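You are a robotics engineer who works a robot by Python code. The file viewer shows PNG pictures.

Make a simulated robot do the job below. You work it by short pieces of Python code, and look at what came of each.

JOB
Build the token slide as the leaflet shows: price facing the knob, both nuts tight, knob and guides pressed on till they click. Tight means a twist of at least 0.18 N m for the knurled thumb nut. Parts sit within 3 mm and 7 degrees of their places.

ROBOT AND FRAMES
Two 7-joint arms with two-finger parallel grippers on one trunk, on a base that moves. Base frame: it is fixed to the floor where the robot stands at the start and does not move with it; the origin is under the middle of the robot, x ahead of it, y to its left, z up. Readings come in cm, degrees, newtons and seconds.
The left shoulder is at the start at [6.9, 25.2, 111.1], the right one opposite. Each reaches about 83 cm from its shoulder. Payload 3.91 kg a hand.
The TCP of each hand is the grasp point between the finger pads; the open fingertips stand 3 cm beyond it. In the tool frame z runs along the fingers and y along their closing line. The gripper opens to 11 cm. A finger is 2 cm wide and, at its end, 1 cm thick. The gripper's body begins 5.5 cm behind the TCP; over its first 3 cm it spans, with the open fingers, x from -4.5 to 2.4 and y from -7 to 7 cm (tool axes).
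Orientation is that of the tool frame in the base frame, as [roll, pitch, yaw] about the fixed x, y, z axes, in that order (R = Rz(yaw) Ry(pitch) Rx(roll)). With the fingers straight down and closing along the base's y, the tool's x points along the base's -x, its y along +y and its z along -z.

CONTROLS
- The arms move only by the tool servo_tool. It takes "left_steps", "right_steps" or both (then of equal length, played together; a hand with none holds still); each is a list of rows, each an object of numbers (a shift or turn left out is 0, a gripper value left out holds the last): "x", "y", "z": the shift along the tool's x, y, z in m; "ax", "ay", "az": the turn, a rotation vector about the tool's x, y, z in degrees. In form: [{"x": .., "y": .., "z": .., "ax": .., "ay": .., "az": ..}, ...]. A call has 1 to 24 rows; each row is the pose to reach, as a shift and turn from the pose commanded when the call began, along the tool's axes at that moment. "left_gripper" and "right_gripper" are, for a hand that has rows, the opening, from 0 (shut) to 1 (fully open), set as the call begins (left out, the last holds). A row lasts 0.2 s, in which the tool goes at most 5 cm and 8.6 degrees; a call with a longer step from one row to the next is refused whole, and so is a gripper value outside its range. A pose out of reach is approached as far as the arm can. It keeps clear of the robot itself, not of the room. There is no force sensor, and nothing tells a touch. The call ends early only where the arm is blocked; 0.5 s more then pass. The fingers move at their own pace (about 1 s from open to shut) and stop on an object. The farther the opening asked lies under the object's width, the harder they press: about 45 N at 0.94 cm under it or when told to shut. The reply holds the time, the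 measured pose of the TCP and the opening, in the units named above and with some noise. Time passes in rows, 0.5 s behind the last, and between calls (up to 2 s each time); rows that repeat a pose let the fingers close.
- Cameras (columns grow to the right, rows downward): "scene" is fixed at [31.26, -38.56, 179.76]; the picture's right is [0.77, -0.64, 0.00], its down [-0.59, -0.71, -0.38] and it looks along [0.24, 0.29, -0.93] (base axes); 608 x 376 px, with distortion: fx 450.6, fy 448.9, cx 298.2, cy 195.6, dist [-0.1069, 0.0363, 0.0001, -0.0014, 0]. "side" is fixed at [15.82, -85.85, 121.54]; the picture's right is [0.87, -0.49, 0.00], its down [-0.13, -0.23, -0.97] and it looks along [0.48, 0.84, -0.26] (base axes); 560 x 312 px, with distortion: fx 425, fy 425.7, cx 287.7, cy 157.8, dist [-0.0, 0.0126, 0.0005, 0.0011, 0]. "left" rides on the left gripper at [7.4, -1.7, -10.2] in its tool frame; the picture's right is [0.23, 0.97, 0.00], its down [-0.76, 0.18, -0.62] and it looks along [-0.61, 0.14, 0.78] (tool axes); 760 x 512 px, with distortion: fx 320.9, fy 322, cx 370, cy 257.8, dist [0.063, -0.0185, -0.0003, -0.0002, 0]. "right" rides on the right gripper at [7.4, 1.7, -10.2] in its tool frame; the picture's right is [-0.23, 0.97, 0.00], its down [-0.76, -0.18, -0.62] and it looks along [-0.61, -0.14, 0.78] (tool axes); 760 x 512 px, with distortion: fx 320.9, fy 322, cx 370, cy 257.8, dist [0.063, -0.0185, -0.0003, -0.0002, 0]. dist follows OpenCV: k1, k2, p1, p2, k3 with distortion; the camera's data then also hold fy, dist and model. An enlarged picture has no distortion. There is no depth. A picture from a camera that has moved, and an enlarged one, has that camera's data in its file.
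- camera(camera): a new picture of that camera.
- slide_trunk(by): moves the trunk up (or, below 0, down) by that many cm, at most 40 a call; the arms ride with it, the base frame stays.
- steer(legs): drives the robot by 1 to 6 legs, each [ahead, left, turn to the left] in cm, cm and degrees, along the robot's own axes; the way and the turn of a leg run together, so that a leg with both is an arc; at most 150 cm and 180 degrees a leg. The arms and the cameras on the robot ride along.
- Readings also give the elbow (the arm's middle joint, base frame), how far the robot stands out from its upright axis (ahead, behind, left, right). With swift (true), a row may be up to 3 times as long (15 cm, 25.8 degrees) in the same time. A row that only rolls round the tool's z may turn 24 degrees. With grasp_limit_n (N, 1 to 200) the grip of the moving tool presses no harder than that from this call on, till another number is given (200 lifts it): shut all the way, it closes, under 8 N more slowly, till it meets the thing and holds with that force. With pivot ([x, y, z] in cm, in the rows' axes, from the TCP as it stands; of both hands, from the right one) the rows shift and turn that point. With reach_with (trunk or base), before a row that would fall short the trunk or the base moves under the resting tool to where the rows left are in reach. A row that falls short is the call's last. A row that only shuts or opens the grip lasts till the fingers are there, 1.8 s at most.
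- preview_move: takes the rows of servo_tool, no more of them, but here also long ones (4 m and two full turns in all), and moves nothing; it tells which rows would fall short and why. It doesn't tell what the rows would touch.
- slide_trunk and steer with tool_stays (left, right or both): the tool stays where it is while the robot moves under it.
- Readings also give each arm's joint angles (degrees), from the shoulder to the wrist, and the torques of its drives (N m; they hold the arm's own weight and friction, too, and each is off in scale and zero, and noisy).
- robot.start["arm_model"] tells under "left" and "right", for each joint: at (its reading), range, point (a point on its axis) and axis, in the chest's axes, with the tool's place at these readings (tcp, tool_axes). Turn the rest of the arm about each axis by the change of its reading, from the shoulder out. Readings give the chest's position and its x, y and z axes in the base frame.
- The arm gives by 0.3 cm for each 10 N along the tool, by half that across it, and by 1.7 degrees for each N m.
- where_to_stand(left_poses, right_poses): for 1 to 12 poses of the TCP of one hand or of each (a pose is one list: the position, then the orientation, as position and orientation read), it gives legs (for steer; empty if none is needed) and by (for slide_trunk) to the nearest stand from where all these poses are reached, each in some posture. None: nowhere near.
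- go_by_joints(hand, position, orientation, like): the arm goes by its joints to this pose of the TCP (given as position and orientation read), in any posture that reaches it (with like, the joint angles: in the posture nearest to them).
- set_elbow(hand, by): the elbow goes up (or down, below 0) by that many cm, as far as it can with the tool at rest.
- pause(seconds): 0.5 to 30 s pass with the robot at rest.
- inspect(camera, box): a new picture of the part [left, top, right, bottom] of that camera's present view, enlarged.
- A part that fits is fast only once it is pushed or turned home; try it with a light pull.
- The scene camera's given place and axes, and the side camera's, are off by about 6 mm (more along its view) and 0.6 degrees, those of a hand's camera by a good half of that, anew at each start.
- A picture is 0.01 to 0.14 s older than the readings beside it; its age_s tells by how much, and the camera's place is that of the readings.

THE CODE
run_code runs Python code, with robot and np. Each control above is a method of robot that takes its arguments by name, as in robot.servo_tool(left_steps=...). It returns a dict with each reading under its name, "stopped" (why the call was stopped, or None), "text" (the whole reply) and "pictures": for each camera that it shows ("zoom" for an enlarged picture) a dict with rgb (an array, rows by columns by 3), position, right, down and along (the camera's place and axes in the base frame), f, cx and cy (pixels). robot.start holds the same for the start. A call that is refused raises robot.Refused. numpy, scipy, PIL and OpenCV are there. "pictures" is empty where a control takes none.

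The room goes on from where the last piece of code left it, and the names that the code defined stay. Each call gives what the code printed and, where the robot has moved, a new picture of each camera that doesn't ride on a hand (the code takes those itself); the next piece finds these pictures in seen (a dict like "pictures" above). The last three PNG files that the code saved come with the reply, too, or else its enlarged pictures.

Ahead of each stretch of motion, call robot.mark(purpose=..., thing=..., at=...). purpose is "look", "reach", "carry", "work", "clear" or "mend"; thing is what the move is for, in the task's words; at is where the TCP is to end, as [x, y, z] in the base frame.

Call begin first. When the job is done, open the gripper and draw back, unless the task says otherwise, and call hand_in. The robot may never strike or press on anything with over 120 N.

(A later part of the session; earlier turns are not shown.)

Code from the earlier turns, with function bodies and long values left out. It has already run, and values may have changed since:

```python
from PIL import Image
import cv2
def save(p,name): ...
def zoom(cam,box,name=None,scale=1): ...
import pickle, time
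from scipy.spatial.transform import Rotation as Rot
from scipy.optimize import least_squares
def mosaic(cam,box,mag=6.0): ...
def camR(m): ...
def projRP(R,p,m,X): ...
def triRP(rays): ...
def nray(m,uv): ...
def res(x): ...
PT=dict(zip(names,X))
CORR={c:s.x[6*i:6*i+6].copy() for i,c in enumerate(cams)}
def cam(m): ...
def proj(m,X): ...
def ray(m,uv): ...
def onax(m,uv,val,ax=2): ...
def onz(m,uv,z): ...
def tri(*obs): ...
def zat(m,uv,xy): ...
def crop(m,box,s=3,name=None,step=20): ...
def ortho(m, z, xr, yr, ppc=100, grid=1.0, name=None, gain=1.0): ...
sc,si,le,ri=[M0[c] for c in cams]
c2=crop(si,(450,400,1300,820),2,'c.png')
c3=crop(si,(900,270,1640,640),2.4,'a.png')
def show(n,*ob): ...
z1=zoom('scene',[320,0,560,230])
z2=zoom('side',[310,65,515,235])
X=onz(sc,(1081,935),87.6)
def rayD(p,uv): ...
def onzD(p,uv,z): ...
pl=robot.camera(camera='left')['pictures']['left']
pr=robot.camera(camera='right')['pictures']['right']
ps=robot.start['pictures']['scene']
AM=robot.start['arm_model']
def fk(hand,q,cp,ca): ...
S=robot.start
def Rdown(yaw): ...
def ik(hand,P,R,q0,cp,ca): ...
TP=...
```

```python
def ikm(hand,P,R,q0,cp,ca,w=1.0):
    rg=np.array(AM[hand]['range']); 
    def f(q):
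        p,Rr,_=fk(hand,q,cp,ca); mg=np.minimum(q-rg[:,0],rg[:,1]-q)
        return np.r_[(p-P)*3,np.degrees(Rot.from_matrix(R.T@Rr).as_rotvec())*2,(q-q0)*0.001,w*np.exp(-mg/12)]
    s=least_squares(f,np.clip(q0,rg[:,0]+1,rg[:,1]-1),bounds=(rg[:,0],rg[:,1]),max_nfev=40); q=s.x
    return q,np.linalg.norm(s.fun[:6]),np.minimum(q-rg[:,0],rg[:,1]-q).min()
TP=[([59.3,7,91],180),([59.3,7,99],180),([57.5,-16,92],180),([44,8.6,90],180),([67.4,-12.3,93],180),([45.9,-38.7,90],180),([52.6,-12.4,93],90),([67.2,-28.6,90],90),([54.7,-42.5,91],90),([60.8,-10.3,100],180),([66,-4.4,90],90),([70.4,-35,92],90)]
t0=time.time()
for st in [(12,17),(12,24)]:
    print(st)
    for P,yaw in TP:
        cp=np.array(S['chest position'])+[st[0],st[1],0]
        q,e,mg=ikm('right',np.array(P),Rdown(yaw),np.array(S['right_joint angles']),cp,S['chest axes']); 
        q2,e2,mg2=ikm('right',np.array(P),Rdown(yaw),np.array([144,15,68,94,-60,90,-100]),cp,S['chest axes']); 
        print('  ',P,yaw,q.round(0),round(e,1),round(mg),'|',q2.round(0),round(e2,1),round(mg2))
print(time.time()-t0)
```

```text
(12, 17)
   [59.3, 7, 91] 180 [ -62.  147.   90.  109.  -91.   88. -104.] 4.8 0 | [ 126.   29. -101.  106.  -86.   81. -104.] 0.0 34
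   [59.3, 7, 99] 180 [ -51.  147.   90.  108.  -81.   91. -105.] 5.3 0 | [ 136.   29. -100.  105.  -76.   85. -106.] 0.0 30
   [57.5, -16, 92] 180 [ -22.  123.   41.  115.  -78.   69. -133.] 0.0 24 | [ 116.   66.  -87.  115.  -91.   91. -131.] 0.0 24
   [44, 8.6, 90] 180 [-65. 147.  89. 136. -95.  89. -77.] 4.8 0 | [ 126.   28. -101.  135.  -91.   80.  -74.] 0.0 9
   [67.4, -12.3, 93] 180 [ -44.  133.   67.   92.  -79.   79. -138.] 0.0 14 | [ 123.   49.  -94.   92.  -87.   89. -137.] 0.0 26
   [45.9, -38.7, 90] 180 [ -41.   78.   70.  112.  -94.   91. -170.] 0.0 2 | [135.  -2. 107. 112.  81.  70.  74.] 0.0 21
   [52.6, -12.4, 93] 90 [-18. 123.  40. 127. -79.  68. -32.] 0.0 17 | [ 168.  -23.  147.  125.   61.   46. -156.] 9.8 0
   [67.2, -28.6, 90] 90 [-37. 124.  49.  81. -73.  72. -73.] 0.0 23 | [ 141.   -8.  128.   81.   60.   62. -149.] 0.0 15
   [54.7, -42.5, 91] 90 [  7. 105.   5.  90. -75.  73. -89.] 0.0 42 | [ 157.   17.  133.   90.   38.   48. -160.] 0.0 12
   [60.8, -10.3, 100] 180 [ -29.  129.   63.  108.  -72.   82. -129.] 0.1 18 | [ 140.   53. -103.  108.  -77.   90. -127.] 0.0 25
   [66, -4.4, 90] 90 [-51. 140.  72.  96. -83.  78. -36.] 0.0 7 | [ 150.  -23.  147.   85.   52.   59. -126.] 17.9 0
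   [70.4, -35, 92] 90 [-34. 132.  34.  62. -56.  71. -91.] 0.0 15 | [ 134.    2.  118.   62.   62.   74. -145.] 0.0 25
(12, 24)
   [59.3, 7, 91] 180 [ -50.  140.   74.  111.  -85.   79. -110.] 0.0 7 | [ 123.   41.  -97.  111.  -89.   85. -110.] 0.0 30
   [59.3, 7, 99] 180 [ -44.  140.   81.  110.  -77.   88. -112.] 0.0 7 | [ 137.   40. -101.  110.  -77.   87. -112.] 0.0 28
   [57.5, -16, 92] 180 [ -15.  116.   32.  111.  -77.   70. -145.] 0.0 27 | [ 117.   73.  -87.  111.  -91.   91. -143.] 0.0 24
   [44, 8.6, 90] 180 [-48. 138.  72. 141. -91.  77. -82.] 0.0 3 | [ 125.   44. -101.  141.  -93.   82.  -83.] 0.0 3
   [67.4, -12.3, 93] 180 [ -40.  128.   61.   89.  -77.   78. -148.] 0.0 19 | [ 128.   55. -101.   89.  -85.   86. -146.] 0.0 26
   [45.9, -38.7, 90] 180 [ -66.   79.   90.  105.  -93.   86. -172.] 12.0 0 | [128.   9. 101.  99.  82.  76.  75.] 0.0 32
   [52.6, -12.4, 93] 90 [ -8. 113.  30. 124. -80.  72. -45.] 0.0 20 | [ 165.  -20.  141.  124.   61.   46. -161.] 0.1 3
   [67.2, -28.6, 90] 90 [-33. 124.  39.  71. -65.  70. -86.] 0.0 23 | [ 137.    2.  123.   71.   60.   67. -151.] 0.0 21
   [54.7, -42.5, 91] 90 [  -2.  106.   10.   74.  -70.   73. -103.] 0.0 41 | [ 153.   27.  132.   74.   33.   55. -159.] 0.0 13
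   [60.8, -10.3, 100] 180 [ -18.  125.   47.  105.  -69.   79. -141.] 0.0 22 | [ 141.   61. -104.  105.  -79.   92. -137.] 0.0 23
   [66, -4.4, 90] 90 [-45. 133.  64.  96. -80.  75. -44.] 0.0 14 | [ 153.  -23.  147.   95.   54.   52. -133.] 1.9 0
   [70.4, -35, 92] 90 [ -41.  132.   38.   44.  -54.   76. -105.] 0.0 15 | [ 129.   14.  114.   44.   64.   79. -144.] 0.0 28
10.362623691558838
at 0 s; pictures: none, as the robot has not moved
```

```python
TP=[([59.3,7,91],180),([59.3,7,99],180),([57.5,-16,92],180),([44,8.6,90],180),([46.8,8.2,90],180),([67.4,-12.3,93],180),([45.9,-38.7,90],150),([45.5,-26,90],210),([45.5,-26,90],30),([44.5,-16,90],180),([52.6,-12.4,93],90),([67.2,-28.6,90],90),([66.7,-34,90],25),([54.7,-42.5,91],90),([60.8,-10.3,100],180),([66,-4.4,90],180),([70.4,-35,92],90)]
for st in [(11,9),(11,14)]:
    print(st)
    for P,yaw in TP:
        cp=np.array(S['chest position'])+[st[0],st[1],0]
        q2,e2,mg2=ikm('right',np.array(P),Rdown(yaw),np.array([120,55,-92,110,-88,88,-120+(180-yaw)]),cp,S['chest axes']); 
        print('  ',P,yaw,q2.round(0),round(e2,1),round(mg2),fk('right',q2,cp,S['chest axes'])[2][3].round(0))
```

```text
(11, 9)
   [59.3, 7, 91] 180 [ 128.   15. -103.   96.  -82.   79. -101.] 0.0 36 [ 50. -22. 116.]
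   [59.3, 7, 99] 180 [ 137.   15. -100.   94.  -73.   83. -103.] 0.0 32 [ 49. -22. 121.]
   [57.5, -16, 92] 180 [ 131.   53. -105.  115.  -86.   82. -120.] 0.0 29 [ 40. -41. 115.]
   [44, 8.6, 90] 180 [ 127.   13. -101.  123.  -88.   78.  -71.] 0.0 21 [ 51. -21. 115.]
   [46.8, 8.2, 90] 180 [ 128.   15. -102.  119.  -87.   78.  -77.] 0.0 25 [ 51. -22. 115.]
   [67.4, -12.3, 93] 180 [ 130.   37. -105.   90.  -81.   82. -129.] 0.0 33 [ 46. -34. 116.]
   [45.9, -38.7, 90] 150 [  91.   97.  -68.  123.  -90.   83. -124.] 0.0 21 [ 17. -50. 113.]
   [45.5, -26, 90] 210 [ 126.   83. -103.  137.  -93.   86. -156.] 0.0 7 [ 25. -49. 111.]
   [45.5, -26, 90] 30 [ 124.   83. -100.  137.  -93.   86.   23.] 0.0 7 [ 25. -49. 111.]
   [44.5, -16, 90] 180 [ 128.   65. -105.  142.  -93.   83. -103.] 0.0 2 [ 35. -45. 113.]
   [52.6, -12.4, 93] 90 [ 132.   52. -104.  125.  -85.   83.  -18.] 0.0 19 [ 40. -40. 116.]
   [67.2, -28.6, 90] 90 [ 127.   54. -105.   86.  -85.   82.  -59.] 0.0 33 [ 40. -42. 113.]
   [66.7, -34, 90] 25 [ 126.   59. -105.   83.  -85.   82.   -2.] 0.0 33 [ 37. -43. 113.]
   [54.7, -42.5, 91] 90 [126.  84. -99. 101. -90.  87. -72.] 0.0 28 [ 25. -49. 111.]
   [60.8, -10.3, 100] 180 [ 139.   41. -103.  104.  -75.   87. -119.] 0.0 28 [ 43. -36. 120.]
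   [66, -4.4, 90] 180 [ 126.   28. -104.   90.  -83.   79. -120.] 0.0 36 [ 48. -29. 114.]
   [70.4, -35, 92] 90 [ 128.   53. -106.   70.  -82.   84.  -74.] 0.0 31 [ 40. -41. 114.]
(11, 14)
   [59.3, 7, 91] 180 [ 128.   23. -103.  101.  -83.   79. -104.] 0.0 36 [ 49. -22. 116.]
   [59.3, 7, 99] 180 [ 137.   23. -101.  100.  -74.   84. -106.] 0.0 31 [ 48. -22. 120.]
   [57.5, -16, 92] 180 [ 131.   60. -105.  114.  -86.   84. -127.] 0.0 30 [ 37. -39. 114.]
   [44, 8.6, 90] 180 [ 128.   22. -103.  130.  -89.   78.  -74.] 0.0 14 [ 50. -21. 116.]
   [46.8, 8.2, 90] 180 [ 128.   24. -103.  125.  -88.   78.  -80.] 0.0 19 [ 49. -22. 115.]
   [67.4, -12.3, 93] 180 [ 130.   43. -105.   90.  -82.   83. -135.] 0.0 32 [ 44. -32. 116.]
   [45.9, -38.7, 90] 150 [  91.  100.  -69.  115.  -89.   82. -134.] 0.0 29 [ 16. -44. 113.]
   [45.5, -26, 90] 210 [ 111.   90.  -87.  132.  -93.   87. -168.] 0.0 4 [ 21. -44. 111.]
   [45.5, -26, 90] 30 [112.  90. -87. 132. -93.  87.  12.] 0.0 12 [ 21. -44. 111.]
   [44.5, -16, 90] 180 [ 127.   75. -103.  141.  -93.   85. -114.] 0.0 3 [ 29. -43. 112.]
   [52.6, -12.4, 93] 90 [ 133.   60. -104.  125.  -86.   84.  -26.] 0.0 19 [ 37. -39. 115.]
   [67.2, -28.6, 90] 90 [ 126.   58. -105.   82.  -85.   82.  -67.] 0.0 33 [ 38. -38. 113.]
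   [66.7, -34, 90] 25 [ 126.   61. -105.   77.  -85.   83.  -10.] 0.0 32 [ 36. -39. 113.]
   [54.7, -42.5, 91] 90 [125.  85. -98.  93. -90.  88. -82.] 0.0 27 [ 24. -44. 111.]
   [60.8, -10.3, 100] 180 [ 140.   48. -104.  105.  -76.   88. -125.] 0.0 27 [ 41. -34. 119.]
   [66, -4.4, 90] 180 [ 127.   35. -105.   93.  -84.   80. -124.] 0.0 35 [ 47. -28. 114.]
   [70.4, -35, 92] 90 [ 128.   54. -107.   63.  -81.   84.  -82.] 0.0 31 [ 40. -36. 114.]
at 0 s; pictures: none, as the robot has not moved
```

```python
lib='''
from scipy.ndimage import map_coordinates, gaussian_filter1d
def rect(cx,cy,z,lx,ly,n=None,sp=0.35,m=0.12):
    P=[];T=[]
    for s in(-1,1):
        k=max(2,int(np.ceil(round(lx,0)/sp))) if n is None else n[0]
        for t in np.linspace(-lx/2+m,lx/2-m,k): P.append([cx+t,cy+s*ly/2,z]);T.append([1,0,0])
        k=max(2,int(np.ceil(round(ly,0)/sp))) if n is None else n[1]
        for t in np.linspace(-ly/2+m,ly/2-m,k): P.append([cx+s*lx/2,cy+t,z]);T.append([0,1,0])
    return np.array(P,float),np.array(T,float)
def circ(cx,cy,z,r,n=16):
    a=np.arange(n)*2*np.pi/n
    return np.c_[cx+r*np.cos(a),cy+r*np.sin(a),np.full(n,z)],np.c_[-np.sin(a),np.cos(a),np.zeros(n)]
def cat(L): return np.vstack([l[0] for l in L]),np.vstack([l[1] for l in L])
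# local z=0 is the reference top face
def g_base(d):
    L=[];B=[(-2.6,0,-3.3,-1.3,23.7,13.5)]
    for s in(-1,1):
        yc=s*(d['ri']+d['ro'])/2
        L+=[rect((d['x0']+d['x1'])/2,yc,0,d['x1']-d['x0'],d['ro']-d['ri'],(24,6)),rect(d['sx'],s*d['sy'],0,d['sw'],d['sl'],(4,6))]
        B+=[((d['x0']+d['x1'])/2,yc,-1.3,0,d['x1']-d['x0'],d['ro']-d['ri']),(0,s*5.75,0,4.6,.6,.6),(6.63,s*3.6,-1.3,.8,.8,.8)]
    B+=[(5.07,0,-1.3,.2,1,1)]
    return (*cat(L),B)
def g_slide(d): # origin: centre of middle pocket
    L=[rect((d['h0']+d['h1'])/2,0,0,d['h1']-d['h0'],d['hw'],(14,14)),rect((d['h1']+d['t1'])/2,0,0,d['t1']-d['h1'],d['tw'],(22,8)),rect(d['sx'],0,0,d['sl'],d['sw'],(8,5))]
    L+=[rect(0,k*d['p'],0,d['pl'],d['pw'],(7,4)) for k in range(-2,3)]
    B=[((d['h0']+d['h1'])/2,0,-1.2,0,d['h1']-d['h0'],d['hw']),((d['h1']+d['t1'])/2,0,-1.2,0,d['t1']-d['h1'],d['tw']),(-4,0,0,1.6,1,1)]
    return (*cat(L),B)
def g_ins(d): return (*rect(0,0,0,d['l'],d['w'],(12,5)),[(0,0,-2.3,0,d['l'],d['w'])])
def g_gold(d): return (*cat([rect(0,0,0,d['l'],d['w'],(12,5)),rect(0,0,0,d['sl'],d['sw'],(8,2))]),[(0,0,-2.3,0,d['l'],d['w'])])
def g_dog(d): return (*rect(0,0,0,d['l'],d['w'],(10,5),m=.2),[(0,0,-1.2,0,d['l'],d['w'])])
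def g_bridge(d):
    L=[];B=[(0,0,-2.6,d['zm'],d['w'],9.5)]
    for s in(-1,1):
        L+=[rect(0,s*(d['ri']+d['ro'])/2,0,d['w'],d['ro']-d['ri'],(10,6)),circ(0,s*d['hy'],0,d['hr'])]
        B+=[(0,s*(d['ri']+d['ro'])/2,-2.6,0,d['w'],d['ro']-d['ri'])]
    L+=[rect(d['wx'],k*d['p'],d['zm'],d['wl'],d['ww'],(6,4)) for k in range(-2,3)]
    return (*cat(L),B)
def g_cover(d): return (*cat([rect(0,0,0,d['w'],d['l'],(8,24)),circ(0,d['hy'],0,d['hr']),circ(0,-d['hy'],0,d['hr'])]),[(0,0,-.5,0,d['w'],d['l'])])
def g_price(d): return (*rect(0,0,0,d['w'],d['l'],(3,24)),[(0,0,-2.6,0,d['w'],d['l'])])
def g_guide(d): return (*circ(0,0,0,d['r'],28),[(0,0,-2.8,0,1.8,1.8)])
def g_knob(d): return (*circ(0,0,-.45,d['r'],28),[(0,0,-2.8,-.5,1.8,1.8)])
def g_nut(d): return (*cat([circ(0,0,0,d['r'],28),circ(0,0,0,d['hr'],20)]),[(0,0,-1.4,0,2.3,2.3)])
def oR(o): return Rot.from_euler('xyz',[o.get('roll',0),o.get('pitch',0),o['yaw']],degrees=True).as_matrix()
def oP(o): return np.array([o['x'],o['y'],o['z']])
def geom(o):
    P,T,B=globals()['g_'+o['k']](DIM[o['k']]); R=oR(o); return P@R.T+oP(o),T@R.T,B
def boxes(names=None):
    out=[]
    for n,o in OBJ.items():
        if names is not None and n not in names: continue
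        R=oR(o)
        for cx,cy,z0,z1,lx,ly in geom(o)[2]: out.append((oP(o)+R@[cx,cy,(z0+z1)/2],R,np.array([lx,ly,z1-z0])/2-0.04))
    return out
def handboxes(P,R,w):
    out=[(P+R@[-1,0,-10.3],R,np.array([3.6,7.2,5]))]
    for s in(-1,1):
        out+=[(P+R@[0,s*(w/2+.5),1.7],R,np.array([1.15,.65,1.45])),(P+R@[0,s*(w/2+.9),-2.4],R,np.array([1.35,1.05,3.0])),(P+R@[0,s*(w/2+1.2),-5.3],R,np.array([2.0,1.7,1.0]))]
    return out
def visible(p,X,BX):
    vis=np.ones(len(X),bool)
    for c,R,h in BX:
        o=(p-c)@R; D=(X-p)@R; D[np.abs(D)<1e-9]=1e-9
        t1=(-h-o)/D;t2=(h-o)/D; tn=np.minimum(t1,t2).max(1); tf=np.maximum(t1,t2).min(1)
        vis&=~((tn<tf)&(tn<0.999)&(tf>0))
    return vis
def findedges(m,X,T,BX,Lcm,minstr=2.0):
    R,p=cam(m); uv=proj(m,X); t=proj(m,X+0.01*T)-uv; t/=np.linalg.norm(t,axis=1)[:,None]; nrm=np.c_[-t[:,1],t[:,0]]
    H,W=m['rgb'].shape[:2]; dep=(X-p)@R[:,2]; ppc=m['f']/np.maximum(dep,1)
    ok=visible(p,X,BX+m.get('hb',[]))&(uv[:,0]>6)&(uv[:,0]<W-6)&(uv[:,1]>6)&(uv[:,1]<H-6)&(dep>1)
    idx=np.where(ok)[0]
    if len(idx)==0: return idx,np.zeros((0,2)),np.zeros((0,2)),np.zeros(0)
    pc=np.median(ppc[idx]); L=max(3,Lcm*pc); s=np.arange(-np.ceil(L+6),np.ceil(L+6)+.1,.5); a=np.linspace(-1,1,5)*max(2,0.07*pc)
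    G=uv[idx,None,None,:]+s[None,:,None,None]*nrm[idx,None,None,:]+a[None,None,:,None]*t[idx,None,None,:]
    if '_f' not in m: m['_f']=np.sqrt(m['rgb'].astype(np.float32))*16
    I=np.stack([map_coordinates(m['_f'][...,c],[G[...,1],G[...,0]],order=1,mode='nearest') for c in range(3)],-1).mean(2)
    E=np.linalg.norm(gaussian_filter1d(I,1.4,axis=1,order=1),axis=2)*2
    E=gaussian_filter1d(E,2*max(0.9,0.022*pc),axis=1)
    Wt=E*np.exp(-0.5*(s/(L*0.8))**2)*(np.abs(s)<=L)
    k=Wt.argmax(1); keep=[];off=[];st=[]
    for j in range(len(idx)):
        i=k[j]
        while 0<i<len(s)-1 and max(E[j,i-1],E[j,i+1])>E[j,i]: i+=1 if E[j,i+1]>E[j,i-1] else -1
        if not 0<i<len(s)-1 or E[j,i]<minstr or abs(s[i])>L: continue
        den=E[j,i-1]-2*E[j,i]+E[j,i+1]; keep.append(j); off.append(s[i]+0.5*0.5*(E[j,i-1]-E[j,i+1])/min(den,-1e-9)); st.append(E[j,i])
    idx=idx[keep]; off=np.array(off)
    if len(idx)==0: return idx,np.zeros((0,2)),np.zeros((0,2)),np.zeros(0)
    return idx,uv[idx]+off[:,None]*nrm[idx],nrm[idx],np.minimum(1,np.array(st)/6)/np.maximum(0.6,0.012*ppc[idx])
def fitobj(names,views,free=('x','y','yaw'),dims=(),Ls=(.25,.12,.08),prior=None,occl=True):
    k=OBJ[names[0]]['k']
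    def setx(x):
        i=0
        for n in names:
            for f in free: OBJ[n][f]=float(x[i]);i+=1
        for f in dims: DIM[k][f]=float(x[i]);i+=1
    x=np.array([OBJ[n].get(f,0) for n in names for f in free]+[DIM[k][f] for f in dims],float); x0=x.copy()
    sg=np.array([(prior or {}).get(f,3 if f in('yaw','roll','pitch') else .3) for n in names for f in free]+[.2 for f in dims])
    for L in Ls:
        BX=boxes() if occl else boxes(names); Ms=[(n,m,findedges(m,*geom(OBJ[n])[:2],BX,L)) for n in names for m in views]
        def f(x):
            setx(x); G={n:geom(OBJ[n])[0] for n in names}
            return np.concatenate([((proj(m,G[n][e[0]])-e[1])*e[2]).sum(1)*e[3] for n,m,e in Ms if len(e[0])]+[(x-x0)/sg])
        s=least_squares(f,x,loss='cauchy',f_scale=1.5 if L>.15 else 1.0); x=s.x; setx(x)
    return len(s.fun),round(float(np.median(np.abs(s.fun))),2)
def overlay(m,names=None,name=None,col=(0,255,255),gain=1.0,extra=None,r=1):
    im=np.ascontiguousarray((255*(m['rgb']/255.)**(1/gain)).astype(np.uint8)); BX=boxes(); R,p=cam(m)
    for n in (names or OBJ):
        X=geom(OBJ[n])[0]; X=X[visible(p,X,BX+m.get('hb',[]))&((X-p)@R[:,2]>1)]
        for u in proj(m,X):
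            if np.abs(u).max()<5000: cv2.circle(im,(int(u[0]*16),int(u[1]*16)),int(16*r),col,-1,cv2.LINE_AA,4)
    if extra is not None:
        for u in proj(m,np.array(extra)): cv2.circle(im,(int(u[0]*16),int(u[1]*16)),int(16*r),(255,0,255),-1,cv2.LINE_AA,4)
    if name: Image.fromarray(im).save(name)
    return im
def po(*ns):
    for n in ns: print(n,{k:round(v,3) for k,v in OBJ[n].items() if k!='k'})
'''
open('lib.py','w').write(lib); exec(lib)
_crop=crop
def crop(m,box,s=3,name=None):
    o=_crop(m,box,s,name); o.pop('_f',None); return o
DIM=dict(base=dict(ri=4.77,ro=6.74,x0=-13.1,x1=2.2,sx=-4.0,sy=5.75,sw=.75,sl=1.15),
 slide=dict(h0=-5.18,h1=2.68,hw=9.35,t1=16.38,tw=5.05,sx=13.2,sl=2.7,sw=1.2,p=1.81,pl=3.74,pw=1.14),
 ins=dict(l=3.6,w=1.0),gold=dict(l=3.6,w=1.0,sl=2.75,sw=.33),dog=dict(l=3.0,w=1.0),
 bridge=dict(ri=4.75,ro=6.75,w=4.0,hy=5.75,hr=.39,zm=-1.25,wx=0,p=1.8,wl=2.14,ww=1.12),cover=dict(w=3.2,l=13.5,hy=5.75,hr=.38),price=dict(w=.6,l=12.9),guide=dict(r=.98),knob=dict(r=1.3),nut=dict(r=1.22,hr=.32))
def mk(k,x,y,z,yaw): return dict(k=k,x=float(x),y=float(y),z=float(z),yaw=float(yaw))
def two(k,m,a,b,z):
    A=onz(m,a,z);B=onz(m,b,z); c=(A+B)/2; return mk(k,c[0],c[1],z,np.degrees(np.arctan2(*(B-A)[1::-1])))
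OBJ=dict(base=mk('base',60.8,-16.02,89.72,.3),slide=mk('slide',54.44,7.09,88.5,.45),bridge=mk('bridge',61.97,-31.94,88.81,-4.03),cover=mk('cover',66.11,-4.37,87.62,-89.7),price=mk('price',70.4,-35.15,90.4,.45),
 guideL=mk('guide',*PT['guideL'],0),guideR=mk('guide',*PT['guideR'],0),knob=mk('knob',48.345,-1.617,89.03,0),nutL=mk('nut',*PT['nutL'],0),nutR=mk('nut',*PT['nutR'],0),
 gold1=two('gold',le,(2140.5,606),(2013,586),88.5),gold2=two('gold',le,(605.5,374),(730,334),88.5),gold3=two('gold',sc,(1215,876),(1282,813),88.5),
 black1=two('ins',le,(1042,394),(1189,436),88.5),black2=two('ins',sc,(1385,973),(1293,936),88.5))
for i in range(5): OBJ['dog%d'%(i+1)]=mk('dog',54.65+.02*i,-27.97-3.63*i,88.82,.35)
V0=[sc,si,le,ri]
hbL=handboxes(np.array(S['left_position']),Rot.from_euler('xyz',S['left_orientation'],degrees=True).as_matrix(),11); hbR=handboxes(np.array(S['right_position']),Rot.from_euler('xyz',S['right_orientation'],degrees=True).as_matrix(),11)
le['hb']=hbL; ri['hb']=hbR; sc['hb']=[(np.array([35.4,-32.8,130]),np.eye(3),np.array([4.5,4.5,7]))]
GR=[['base'],['slide'],['bridge'],['cover'],['price'],['guideL','guideR'],['knob'],['nutL','nutR'],['gold1','gold2','gold3'],['black1','black2'],['dog%d'%i for i in range(1,6)]]
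for g in GR:
    k=OBJ[g[0]]['k']; dims=[d for d in DIM[k] if not (k=='base' and d=='x1')]
    print(fitobj(g,V0,('x','y','z','yaw'),dims,Ls=(.18,.1,.08)),{a:round(b,3) for a,b in DIM[k].items()}); po(*g)
```

```text
(470, 0.73) {'ri': 4.774, 'ro': 6.747, 'x0': -13.11, 'x1': 2.2, 'sx': -4.04, 'sy': 5.755, 'sw': 0.72, 'sl': 1.109}
base {'x': 60.827, 'y': -16.038, 'z': 89.739, 'yaw': 0.323}
(799, 0.62) {'h0': -5.236, 'h1': 2.656, 'hw': 9.382, 't1': 16.38, 'tw': 5.056, 'sx': 13.164, 'sl': 2.658, 'sw': 1.162, 'p': 1.819, 'pl': 3.737, 'pw': 1.069}
slide {'x': 54.46, 'y': 7.063, 'z': 88.506, 'yaw': 0.44}
(551, 0.42) {'ri': 4.766, 'ro': 6.767, 'w': 4.02, 'hy': 5.765, 'hr': 0.375, 'zm': -1.286, 'wx': 0.0, 'p': 1.82, 'wl': 2.106, 'ww': 1.073}
bridge {'x': 61.972, 'y': -31.926, 'z': 88.809, 'yaw': -4.027}
(228, 0.39) {'w': 3.621, 'l': 13.516, 'hy': 5.767, 'hr': 0.375}
cover {'x': 66.152, 'y': -4.307, 'z': 87.584, 'yaw': -89.558}
(113, 0.33) {'w': 0.588, 'l': 12.875}
price {'x': 70.322, 'y': -35.145, 'z': 90.451, 'yaw': 0.46}
(205, 0.54) {'r': 1.04}
guideL {'x': 46.815, 'y': 8.261, 'z': 88.982, 'yaw': 0.002}
guideR {'x': 45.911, 'y': -38.685, 'z': 89.005, 'yaw': 0.089}
(79, 1.35) {'r': 1.422}
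knob {'x': 48.432, 'y': -1.473, 'z': 88.892, 'yaw': -0.002}
(344, 0.29) {'r': 1.265, 'hr': 0.329}
nutL {'x': 54.778, 'y': -0.543, 'z': 87.934, 'yaw': -0.001}
nutR {'x': 48.681, 'y': -31.565, 'z': 87.946, 'yaw': 0.071}
(448, 0.46) {'l': 3.569, 'w': 0.964, 'sl': 2.715, 'sw': 0.294}
gold1 {'x': 43.812, 'y': 8.608, 'z': 88.487, 'yaw': -89.144}
gold2 {'x': 45.839, 'y': -26.849, 'z': 88.529, 'yaw': 118.158}
gold3 {'x': 67.197, 'y': -28.623, 'z': 88.519, 'yaw': 2.658}
(197, 0.5) {'l': 3.621, 'w': 0.96}
black1 {'x': 44.84, 'y': -16.212, 'z': 88.515, 'yaw': 85.878}
black2 {'x': 66.75, 'y': -33.768, 'z': 88.528, 'yaw': 116.197}
(612, 0.57) {'l': 2.968, 'w': 0.99}
dog1 {'x': 54.645, 'y': -27.967, 'z': 88.854, 'yaw': -0.2}
dog2 {'x': 54.663, 'y': -31.602, 'z': 88.859, 'yaw': 0.19}
dog3 {'x': 54.682, 'y': -35.235, 'z': 88.862, 'yaw': 0.684}
dog4 {'x': 54.702, 'y': -38.869, 'z': 88.846, 'yaw': 0.583}
dog5 {'x': 54.721, 'y': -42.501, 'z': 88.848, 'yaw': 0.735}
at 0 s; pictures: none, as the robot has not moved
```

```python
for i in range(5): OBJ['dog%d'%(i+1)]['yaw']=0.32
OBJ['knob'].update(x=48.345,y=-1.617,z=89.03); DIM['knob']['r']=1.3
im=overlay(sc); Image.fromarray(im[80:1520,80:1640]).resize((1170,1080),Image.LANCZOS).save('a.png')
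def Rtilt(yaw,tilt): return Rdown(yaw)@Rot.from_euler('y',-tilt,degrees=True).as_matrix()
cp=np.array(S['chest position'])+[9,10,0]
for P,yaw,tl in [([42,30,112],108,35),([42,32,114],115,30),([40,32,112],125,30),([44,32,112],120,25)]:
    R=Rtilt(yaw,tl); q,e,mg=ikm('left',np.array(P),R,np.array(S['left_joint angles']),cp,S['chest axes'])
    c=np.array(P)+R@[7.4,-1.7,-10.2]; Rc=R@np.array([[.23,.97,0],[-.76,.18,-.62],[-.61,.14,.78]]).T
    m=dict(f=321,cx=370,cy=258)
    print(P,yaw,tl,R[:,2].round(2),q.round(0),round(e,1),round(mg),projRP(Rc,c,m,[[48,-16,90],[68,-16,90]]).round(0).tolist(),fk('left',q,cp,S['chest axes'])[2][3].round(0))
```

```text
[42, 30, 112] 108 35 [ 0.18 -0.55 -0.82] [  93.   49.  -15.  138.  -67.  104. -166.] 0.0 6 [[296.0, 203.0], [385.0, 233.0]] [ 37.  60. 104.]
[42, 32, 114] 115 30 [ 0.21 -0.45 -0.87] [ 105.   58.  -26.  136.  -63.  102. -163.] 0.0 8 [[262.0, 211.0], [348.0, 245.0]] [ 35.  63. 109.]
[40, 32, 112] 125 30 [ 0.29 -0.41 -0.87] [ 112.   68.  -34.  143.  -63.   93. -154.] 0.1 1 [[223.0, 208.0], [311.0, 248.0]] [ 30.  65. 112.]
[44, 32, 112] 120 25 [ 0.21 -0.37 -0.91] [ 112.   61.  -39.  135.  -67.   99. -161.] 0.0 9 [[221.0, 231.0], [314.0, 269.0]] [ 34.  63. 111.]
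at 0 s; pictures: a.png
```

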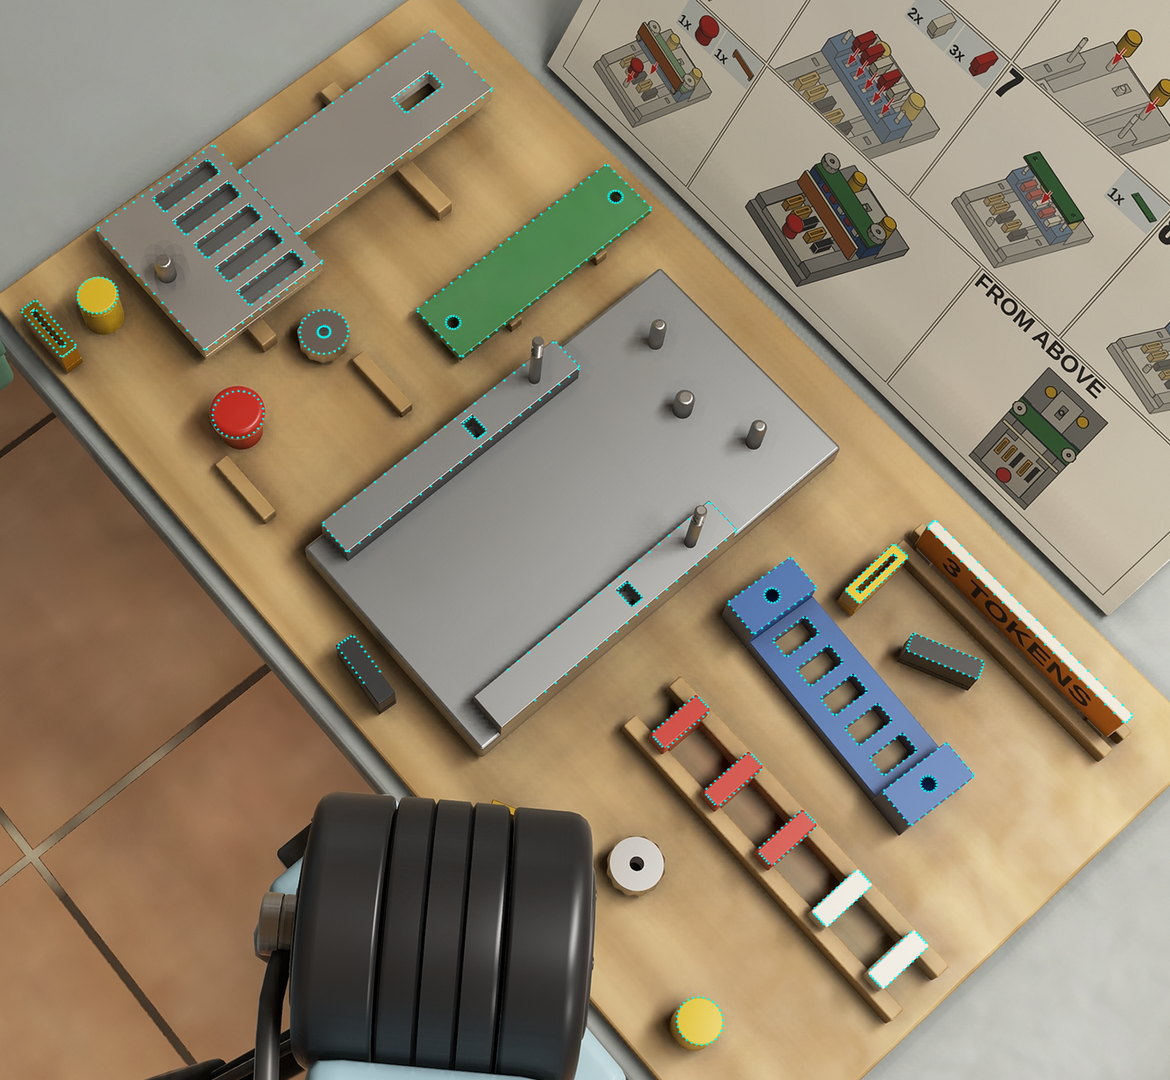

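```python
Rl=Rot.from_euler('xyz',S['left_orientation'],degrees=True).as_matrix()
MNT={'left':(Rl.T@camR(le),np.array([7.4,-1.7,-10.2])),'right':(Rdown(180).T@camR(ri),np.array([7.4,1.7,-10.2]))}
TG=np.array([[x,y,z] for x in(47,57,69) for y in(-9,-23) for z in (89,96)],float)
out=[]
for P in ([46,30,110],[48,31,114]):
  for yaw in range(110,181,10):
    for tl in (0,10,20,30):
      for rl in (-30,-20,-10,0,10,20):
        R=Rtilt(yaw,tl)@Rot.from_euler('x',rl,degrees=True).as_matrix(); c=np.array(P)+R@MNT['left'][1]; uv=projRP(R@MNT['left'][0],c,dict(f=321,cx=370,cy=258),TG)
        if (uv[:,0]<25).any() or (uv[:,1]<20).any() or (uv[:,0]>735).any() or (uv[:,1]>275).any() or not visible(c,TG,handboxes(np.array(P),R,11)).all(): continue
        out.append((np.degrees(Rot.from_matrix(Rl.T@R).magnitude()),P,yaw,tl,rl,R,c,uv))
out.sort(key=lambda a:a[0])
for a,P,yaw,tl,rl,R,c,uv in out[:14]:
    q,e,mg=ikm('left',np.array(P),R,np.array(S['left_joint angles']),cp,S['chest axes'])
    print(round(a),P,yaw,tl,rl,c.round(0),q.round(0),round(e,1),round(mg),uv.min(0).round(0),uv.max(0).round(0))
```

```text
74 [48, 31, 114] 120 30 20 [ 44.  42. 119.] [  99.   47.  -25.  117.  -62.  107. -168.] 0.0 4 [274. 167.] [406. 274.]
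at 0 s; pictures: none, as the robot has not moved
```

```python
TG=np.array([[x,y,z] for x in(49,57,68) for y in(-10,-22) for z in (89,95)],float)
out=[]
for P in ([46,30,110],[49,30,112]):
  for yaw in range(115,181,5):
    for tl in (0,10,20,30,40):
      for rl in (-10,0,10,20,30,40):
        R=Rtilt(yaw,tl)@Rot.from_euler('x',rl,degrees=True).as_matrix(); c=np.array(P)+R@MNT['left'][1]; uv=projRP(R@MNT['left'][0],c,dict(f=321,cx=370,cy=258),TG)
        if (uv[:,0]<25).any() or (uv[:,1]<20).any() or (uv[:,0]>735).any() or (uv[:,1]>280).any() or not visible(c,TG,handboxes(np.array(P),R,11)).all(): continue
        out.append((np.degrees(Rot.from_matrix(Rl.T@R).magnitude()),P,yaw,tl,rl,R,c,uv))
out.sort(key=lambda a:a[0])
for a,P,yaw,tl,rl,R,c,uv in out[:14]:
    q,e,mg=ikm('left',np.array(P),R,np.array(S['left_joint angles']),cp,S['chest axes'])
    print(round(a),P,yaw,tl,rl,c.round(0),q.round(0),round(e,1),round(mg),uv.min(0).round(0),uv.max(0).round(0))
```

```text
47 [49, 30, 112] 170 20 40 [ 40.  37. 118.] [ 111.   68.  -51.  126.  -61.   74. -135.] 0.0 18 [188.  25.] [305. 171.]
49 [46, 30, 110] 165 20 40 [ 38.  38. 116.] [  99.   69.  -40.  131.  -60.   76. -138.] 0.0 13 [204.  81.] [314. 210.]
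49 [49, 30, 112] 165 20 40 [ 41.  38. 118.] [ 106.   65.  -46.  124.  -60.   79. -139.] 0.0 20 [204.  57.] [317. 190.]
51 [49, 30, 112] 160 20 40 [ 41.  38. 118.] [  99.   60.  -36.  121.  -60.   86. -141.] 0.0 23 [220.  83.] [328. 209.]
53 [49, 30, 112] 155 30 30 [ 40.  38. 117.] [ 102.   62.  -37.  127.  -67.   83. -145.] 0.0 17 [183.  62.] [316. 190.]
54 [46, 30, 110] 155 20 40 [ 39.  39. 116.] [  92.   61.  -31.  127.  -58.   86. -144.] 0.0 17 [234. 131.] [339. 246.]
54 [49, 30, 112] 155 20 40 [ 42.  39. 118.] [ 101.   59.  -39.  119.  -57.   87. -147.] 0.0 25 [234. 107.] [340. 226.]
55 [46, 30, 110] 165 30 40 [ 37.  38. 114.] [  94.   73.  -36.  136.  -64.   68. -143.] 0.0 8 [211.  51.] [331. 182.]
55 [49, 30, 112] 165 30 40 [ 40.  38. 116.] [ 100.   68.  -39.  129.  -64.   72. -143.] 0.0 15 [208.  20.] [332. 162.]
57 [49, 30, 112] 150 20 40 [ 43.  40. 118.] [  99.   56.  -37.  117.  -56.   91. -150.] 0.0 22 [249. 129.] [352. 243.]
57 [46, 30, 110] 160 30 40 [ 38.  39. 114.] [  86.   68.  -27.  133.  -63.   74. -147.] 0.0 11 [230.  77.] [345. 199.]
57 [49, 30, 112] 160 30 40 [ 41.  39. 116.] [  95.   64.  -34.  126.  -63.   77. -148.] 0.0 18 [227.  48.] [346. 180.]
57 [46, 30, 110] 160 40 30 [ 36.  37. 113.] [  96.   76.  -37.  141.  -73.   65. -144.] 0.0 3 [170.  26.] [315. 160.]
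59 [49, 30, 112] 145 30 30 [ 42.  39. 117.] [  95.   55.  -29.  123.  -65.   92. -153.] 0.0 19 [226. 107.] [347. 219.]
at 0 s; pictures: none, as the robot has not moved
```

```python
lib2='''
from scipy.spatial.transform import Slerp
LOG=[]; CMD={}; LAST={}
def meas(r,h='right'): return np.array(r[h+'_position'],float),Rot.from_euler('xyz',r[h+'_orientation'],degrees=True).as_matrix()
def eul(R): return Rot.from_matrix(R).as_euler('xyz',degrees=True)
def yawof(R): return np.degrees(np.arctan2(R[1,0],R[0,0]))%360
def note(r,h='right',quiet=False):
    LAST.clear(); LAST.update({k:v for k,v in r.items() if k!='pictures'}); LOG.append((dict(LAST),{k:(v[0].copy(),v[1].copy()) for k,v in CMD.items()}))
    P,R=meas(r,h)
    if not quiet:
        s='t%.1f P%s rpy%s w%.2f q%s tq%s'%(r['t'],P.round(2),r[h+'_orientation'],r[h+'_gripper_width'],np.round(r[h+'_joint angles']).astype(int).tolist(),r[h+'_joint torques'])
        if h in CMD: s+=' dP%s dR%s'%((P-CMD[h][0]).round(2),np.degrees(Rot.from_matrix(R@CMD[h][1].T).as_rotvec()).round(2))
        print(s)
    if r['stopped']: print('STOPPED',r['stopped'])
    return r
def torows(poses,h):
    P0,R0=CMD[h]; rows=[]
    for P,R in poses:
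        d=R0.T@(P-P0)/100; a=np.degrees(Rot.from_matrix(R0.T@R).as_rotvec())
        rows.append(dict(zip(['x','y','z','ax','ay','az'],[round(float(v),6) for v in np.r_[d,a]])))
    return rows
def play(poses,h='right',grip=None,quiet=False,**kw):
    a={h+'_steps':torows(poses,h)}
    if grip is not None: a[h+'_gripper']=float(np.clip(grip/11.0,0,1))
    r=robot.servo_tool(**a,**kw)
    CMD[h]=(np.array(poses[-1][0],float),poses[-1][1]) if not r['stopped'] else meas(r,h)
    return note(r,h,quiet)
def path(way,R1=None,h='right',v=4.0,w=8.0,rad=3.0,turn=(0.0,1.0),nmin=3,vend=1.0,vstart=1.2):
    P0,R0=CMD[h]; pts=[P0]+[np.array(p,float) for p in way]; R1=R0 if R1 is None else R1
    D=[pts[0]]
    for i in range(1,len(pts)-1):
        a,b,c=pts[i-1:i+2]; la,lc=np.linalg.norm(b-a),np.linalg.norm(c-b)
        if la<1e-6 or lc<1e-6: continue
        r1=min(rad,la*.5); r2=min(rad,lc*.5); A=b+(a-b)/la*r1; C=b+(c-b)/lc*r2
        D+=[(1-t)**2*A+2*t*(1-t)*b+t*t*C for t in np.linspace(0,1,12)]
    D=np.array(D+[pts[-1]]); s=np.r_[0,np.cumsum(np.linalg.norm(np.diff(D,axis=0),axis=1)+1e-9)]; L=s[-1]
    rv=Rot.from_matrix(R0.T@R1).as_rotvec(); ang=np.degrees(np.linalg.norm(rv))
    u=np.linspace(0,1,401); x=np.clip((u-turn[0])/(turn[1]-turn[0]),0,1); fr=0.5*x+0.5*(3*x*x-2*x**3)
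    vel=np.minimum(v,np.minimum(np.sqrt(vstart**2+2*1.6*u*L),np.sqrt(vend**2+2*1.1*(1-u)*L)))
    dt=np.maximum(np.diff(u)*L/vel[1:],np.diff(fr)*ang/w)+1e-9; T=np.r_[0,np.cumsum(dt)]; n=max(nmin,int(np.ceil(T[-1])))
    uu=np.interp(np.arange(1,n+1)/n*T[-1],T,u)
    return [(np.array([np.interp(k*L,s,D[:,j]) for j in range(3)]),R0@Rot.from_rotvec(rv*np.interp(k,u,fr)).as_matrix()) for k in uu]
def move(way,R1=None,h='right',grip=None,quiet=False,kw={},**k):
    ps=path(way,R1,h,**k)
    while len(ps)>24:
        r=play(ps[:20],h,grip,True,**kw); ps=ps[20:]; grip=None
        if r['stopped']: return r
    return play(ps,h,grip,quiet,**kw)
def line(P,R=None,n=3,h='right',grip=None,quiet=False,**kw):
    P0,R0=CMD[h]; R=R0 if R is None else R; rv=Rot.from_matrix(R0.T@R).as_rotvec()
    return play([(P0+(np.array(P,float)-P0)*k/n,R0@Rot.from_rotvec(rv*k/n).as_matrix()) for k in range(1,n+1)],h,grip,quiet,**kw)
def gripto(w,h='right',**kw): return play([CMD[h]],h,w,**kw)
def mark(p,t,at): robot.mark(purpose=p,thing=t,at=[round(float(v),1) for v in at])
'''
open('lib2.py','w').write(lib2); exec(lib2)
mark('reach','slide',[44.5,-22.9,111.3])
r=robot.steer(legs=[[9,10,0]]); note(r); print(r['text'])
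```

```text
t1.9 P[ 44.32 -22.78 111.35] rpy[-180.0, -0.1, 179.9] w11.02 q[21, 121, 31, 124, -53, 89, -135] tq[8.76, 9.03, 6.06, -3.97, 0.12, -0.06, 0.06]
t: 1.9
left_position: [45.48, 9.86, 120.07]
left_orientation: [-179.8, -0.1, 179.9]
left_gripper_width: 11.02
left_joint angles: [144.5, 9.2, -68.3, 93.8, -61.1, 111.6, -84.8]
left_joint torques: [13.03, 1.12, 7.67, -1.67, 0.11, 0.08, 0.08]
left_elbow: [45.43, 38.02, 126.41]
right_position: [44.32, -22.78, 111.35]
right_orientation: [-180.0, -0.1, 179.9]
right_gripper_width: 11.02
right_joint angles: [21.2, 121.1, 31.3, 124.4, -52.7, 88.8, -135.1]
right_joint torques: [8.76, 9.03, 6.06, -3.97, 0.12, -0.06, 0.06]
right_elbow: [20.6, -42.7, 128.8]
trunk travel left (down, up): [-37.5, 13.9]
robot x, y, heading: [9.07, 10.07, 0.1]
stands out: [44.4, 29.9, 34.4, 60.8]
chest position: [14.11, 10.24, 112.09]
chest axes: [[0.8747, -0.0021, -0.4847], [0.0021, 1.0, -0.0006], [0.4847, -0.0005, 0.8747]]
at 2 s; pictures: scene, side
```

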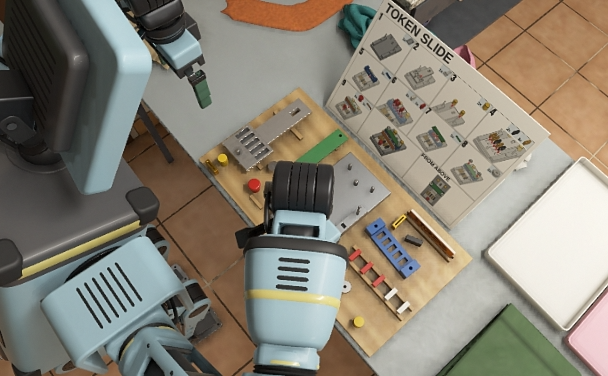

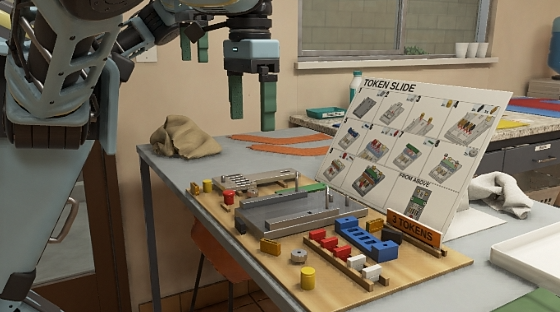

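```python
lib3='''
def cam(m):
    if 'RP' in m: return m['RP']
    c=m['cam']; d=CORR[c]; R=camR(m)
    return R@Rot.from_rotvec(np.radians(d[3:])).as_matrix(), m['position']+R@d[:3]
def pnp(m,names=None,Ls=(.4,.2,.1,.06),sp=.3,sr=.6,hbf=None):
    R0,p0=cam(m); x=np.zeros(6); names=names or [n for n in OBJ if n not in SKIP]
    X,T=cat([geom(OBJ[n])[:2] for n in names]); BX=boxes()
    def st(x): m['RP']=(R0@Rot.from_rotvec(np.radians(x[3:])).as_matrix(),p0+x[:3])
    for L in Ls:
        if hbf: m['hb']=hbf(m)
        e=findedges(m,X,T,BX,L)
        def f(x):
            st(x); return np.r_[((proj(m,X[e[0]])-e[1])*e[2]).sum(1)*e[3],x[:3]/sp,x[3:]/sr]
        s=least_squares(f,x,loss='cauchy',f_scale=3 if L>.3 else 1.5 if L>.15 else 1.0); x=s.x; st(x)
    J=s.jac; cov=np.linalg.inv(J.T@J); m['cov']=cov
    return len(e[0]),round(float(np.median(np.abs(s.fun))),2),x.round(2),np.sqrt(np.diag(cov)).round(3)
def toolof(m):
    R,p=cam(m); Rm,pm=HE[m['cam']]; Rt=R@Rm.T; return p-Rt@pm,Rt
def look(box=(130,0,630,320),mag=2.0,h='right',fit=True,names=None,Ls=(.4,.2,.1,.06),keep=True):
    m=mosaic(h,box,mag); P,R=meas(LAST,h); m['meas']=(P,R); m['w']=LAST[h+'_gripper_width']; m['cmd']=CMD.get(h); m['q']=LAST[h+'_joint angles']
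    Rm,pm=HE[h]; P,R=(CMD[h] if h in CMD and np.linalg.norm(CMD[h][0]-P)<.2 else (P,R))
    m['RP']=(R@Rm,P+OFF+R@pm); hbf=lambda m:handboxes(*toolof(m),m['w']); m['hb']=hbf(m)
    if fit:
        o=pnp(m,names,Ls,hbf=hbf); Pt,Rt=toolof(m); print('pnp',*o); print(' tool by camera',Pt.round(2),'- meas',(Pt-m['meas'][0]).round(2),'- cmd',(Pt-P).round(2),'rot-cmd',np.degrees(Rot.from_matrix(Rt@R.T).as_rotvec()).round(2))
    if keep: LOOKS.append(m)
    return m
'''
open('lib3.py','w').write(lib3); exec(lib3)
SKIP={'knob'}; LOOKS=[]; OFF=np.zeros(3); HE={}
for h,m in (('left',le),('right',ri)):
    P,R=meas(S,h); Rc,pc=cam(m); HE[h]=(R.T@Rc,R.T@(pc-P)); m['meas']=(P,R)
print(HE)
mA=look((200,0,760,330),2.5)
CMD['left']=meas(LAST,'left')
Rp=Rtilt(155,20)@Rot.from_euler('x',40,degrees=True).as_matrix()
ps=path([[49,31,112]],Rp,'left')
print(robot.preview_move(left_steps=torows(ps,'left'))['text'])
overlay(mA,name='a.png')
```

```text
{'left': (array([[ 0.223, -0.763, -0.607],
       [ 0.975,  0.173,  0.14 ],
       [-0.001, -0.623,  0.782]]), array([  7.314,  -1.942, -10.344])), 'right': (array([[-0.227, -0.76 , -0.609],
       [ 0.974, -0.176, -0.143],
       [ 0.001, -0.625,  0.78 ]]), array([  7.452,   1.671, -10.131]))}
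pnp 915 0.51 [ 0.06  0.2  -0.07 -0.14 -0.02  0.02] [0.016 0.013 0.011 0.028 0.016 0.009]
 tool by camera [ 44.4  -22.59 111.3 ] - meas [ 0.08  0.19 -0.05] - cmd [ 0.08  0.19 -0.05] rot-cmd [-0.04 -0.14 -0.02]
every row is in reach
at 2 s; pictures: scene, side, a.png
```

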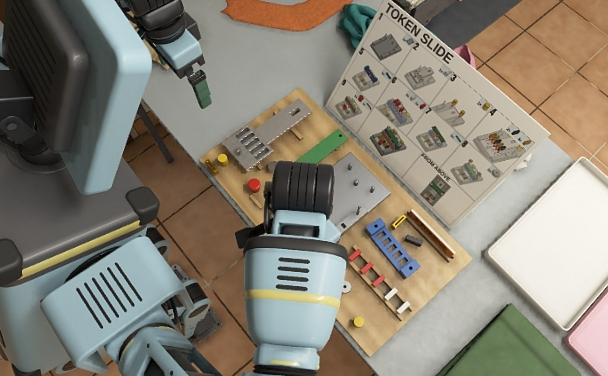

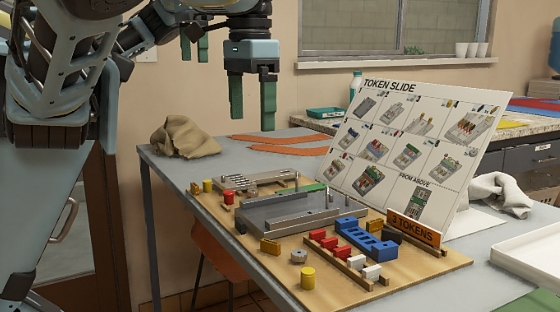

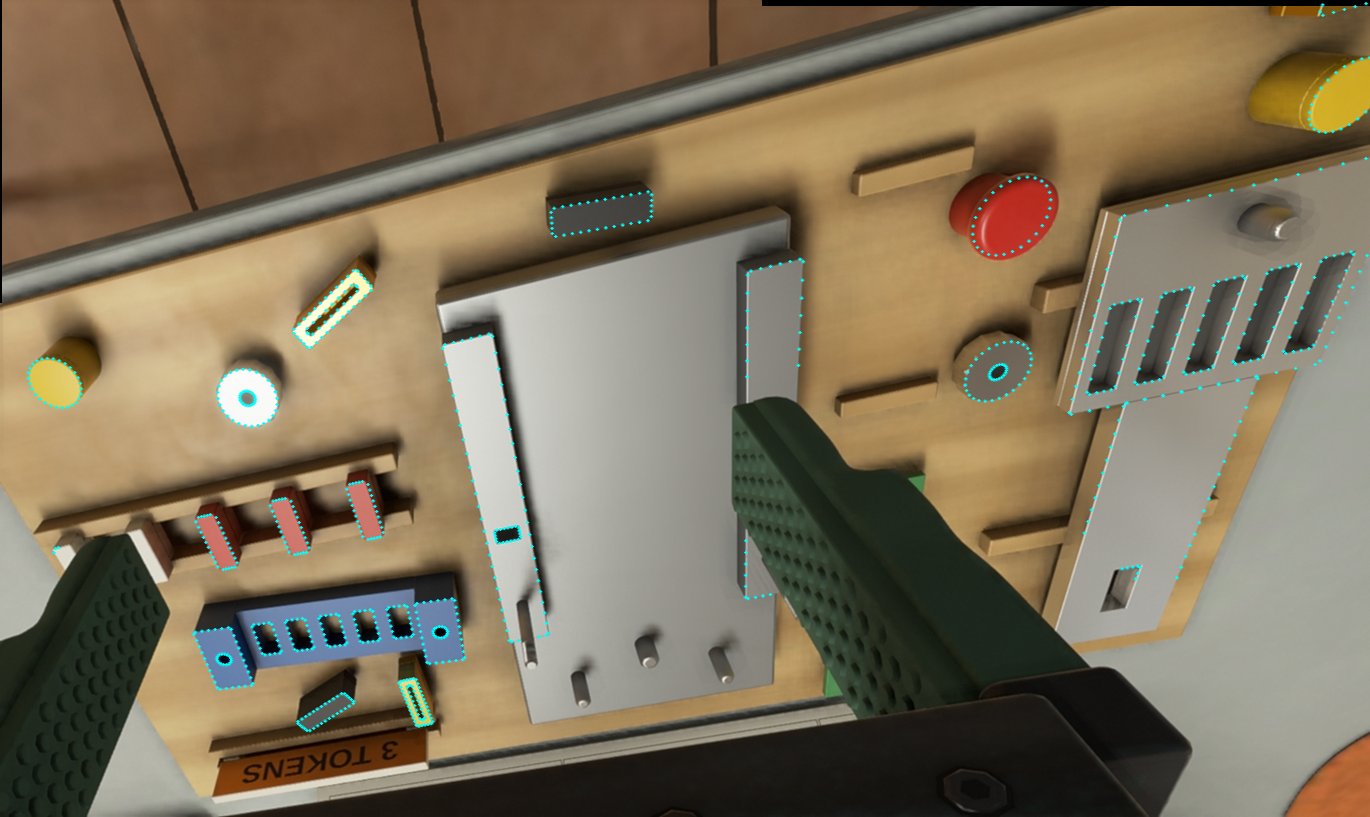

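```python
mark('clear','left hand out of the way',[49,31,112])
r=play(ps,'left')
def loc(o,p): return oP(OBJ[o])+oR(OBJ[o])@np.array(p,float)
G=loc('slide',[4.6,0,0]); H=np.array([G[0],G[1],98.0]); Rg=Rdown(180+OBJ['slide']['yaw'])
cp,ca=r['chest position'],r['chest axes']
q,e,mg=ikm('right',H,Rg,np.array([133,20,-100,95,-78,82,-103]),cp,ca); print(H,q.round(0),e,mg)
q0=np.array(r['right_joint angles'])
for t in np.linspace(0,1,7): 
    p,R_,pts=fk('right',q0+(q-q0)*t,cp,ca); print(p.round(0),R_[:,2].round(2),pts[3].round(0))
```

```text
t4.1 P[ 49.07  31.01 112.23] rpy[-139.9, 20.1, 155.1] w11.02 q[103, 62, -42, 119, -56, 86, -149] tq[11.59, 1.26, 6.68, -0.34, 0.37, -0.49, 0.04] dP[0.07 0.01 0.23] dR[-0.13 -0.05  0.07]
[59.06   7.098 98.   ] [ 136.   16. -102.   92.  -74.   82. -107.] 0.0002832724547345499 32.55995858603025
[ 44. -23. 111.] [ 0.  0. -1.] [ 21. -43. 129.]
[ 46. -29. 109.] [ 0.09  0.29 -0.95] [ 17. -47. 120.]
[ 49. -28. 103.] [ 0.1   0.54 -0.84] [ 20. -48. 110.]
[ 54. -20. 100.] [-0.01  0.67 -0.74] [ 28. -45. 104.]
[57. -8. 99.] [-0.16  0.63 -0.76] [ 38. -39. 104.]
[58.  2. 98.] [-0.19  0.39 -0.9 ] [ 45. -31. 111.]
[59.  7. 98.] [ 0.  0. -1.] [ 47. -21. 120.]
at 4 s; pictures: scene, side
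```

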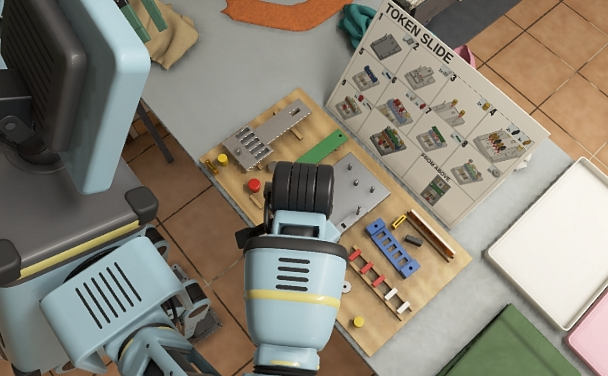

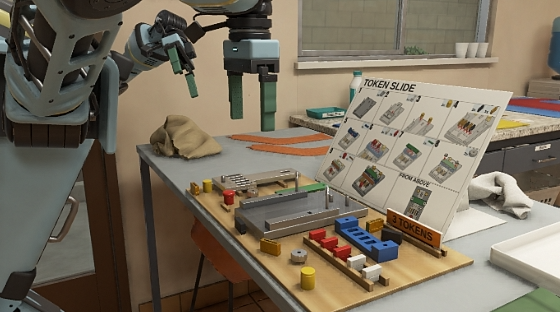

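```python
H=np.array([G[0],G[1],107.0])
q,e,mg=ikm('right',H,Rg,np.array([133,20,-100,95,-78,82,-103]),cp,ca); print(H,q.round(0),e,mg)
lo=[]
for t in np.linspace(0,1,9): 
    p,R_,pts=fk('right',q0+(q-q0)*t,cp,ca); lo.append(min((p+R_@[0,s*6.5,3])[2] for s in(-1,1)))
print(np.round(lo))
if min(lo)>99:
    mark('reach','slide',H)
    r=robot.go_by_joints(hand='right',position=H.round(3).tolist(),orientation=eul(Rg).round(3).tolist(),like=q.round(1).tolist())
    CMD['right']=(H.copy(),Rg); note(r); print(r['chest position'],r['right_elbow'])
    mB=look((60,0,700,330),2.5); overlay(mB,name='a.png')
```

```text
[ 59.06    7.098 107.   ] [ 144.   15.  -99.   87.  -66.   90. -111.] 0.000956583653086091 25.276471046262174
[108. 106. 102.  99.  97.  98.  99. 101. 104.]
at 4 s; pictures: none, as the robot has not moved
```

```python
H=np.array([G[0],G[1],110.0])
q,e,mg=ikm('right',H,Rg,np.array([133,20,-100,95,-78,82,-103]),cp,ca); print(H,q.round(0),e,mg)
mark('reach','slide',H)
r=robot.go_by_joints(hand='right',position=H.round(3).tolist(),orientation=eul(Rg).round(3).tolist(),like=q.round(1).tolist())
CMD['right']=(H.copy(),Rg); note(r); print(r['chest position'],r['right_elbow'])
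mB=look((0,0,640,330),2.5); overlay(mB,name='a.png')
```

```text
[ 59.06    7.098 110.   ] [ 147.   14.  -98.   84.  -63.   92. -112.] 0.0014898766792930719 22.621858427007083
t11.8 P[ 59.1    7.14 110.03] rpy[-179.9, 0.0, -179.8] w11.02 q[144, 14, -94, 83, -66, 95, -111] tq[19.23, 0.73, 7.31, -2.4, 0.06, -0.1, 0.08] dP[0.04 0.04 0.03] dR[-0.1  -0.   -0.24]
[14.11, 10.22, 111.98] [45.8, -20.22, 125.09]
pnp 765 0.67 [ 0.34  0.42  0.14  0.18 -0.12  0.09] [0.02  0.01  0.011 0.031 0.018 0.012]
 tool by camera [ 59.36   7.5  110.12] - meas [0.26 0.36 0.09] - cmd [0.3  0.41 0.12] rot-cmd [ 0.    0.18 -0.15]
at 12 s; pictures: scene, side, a.png
```

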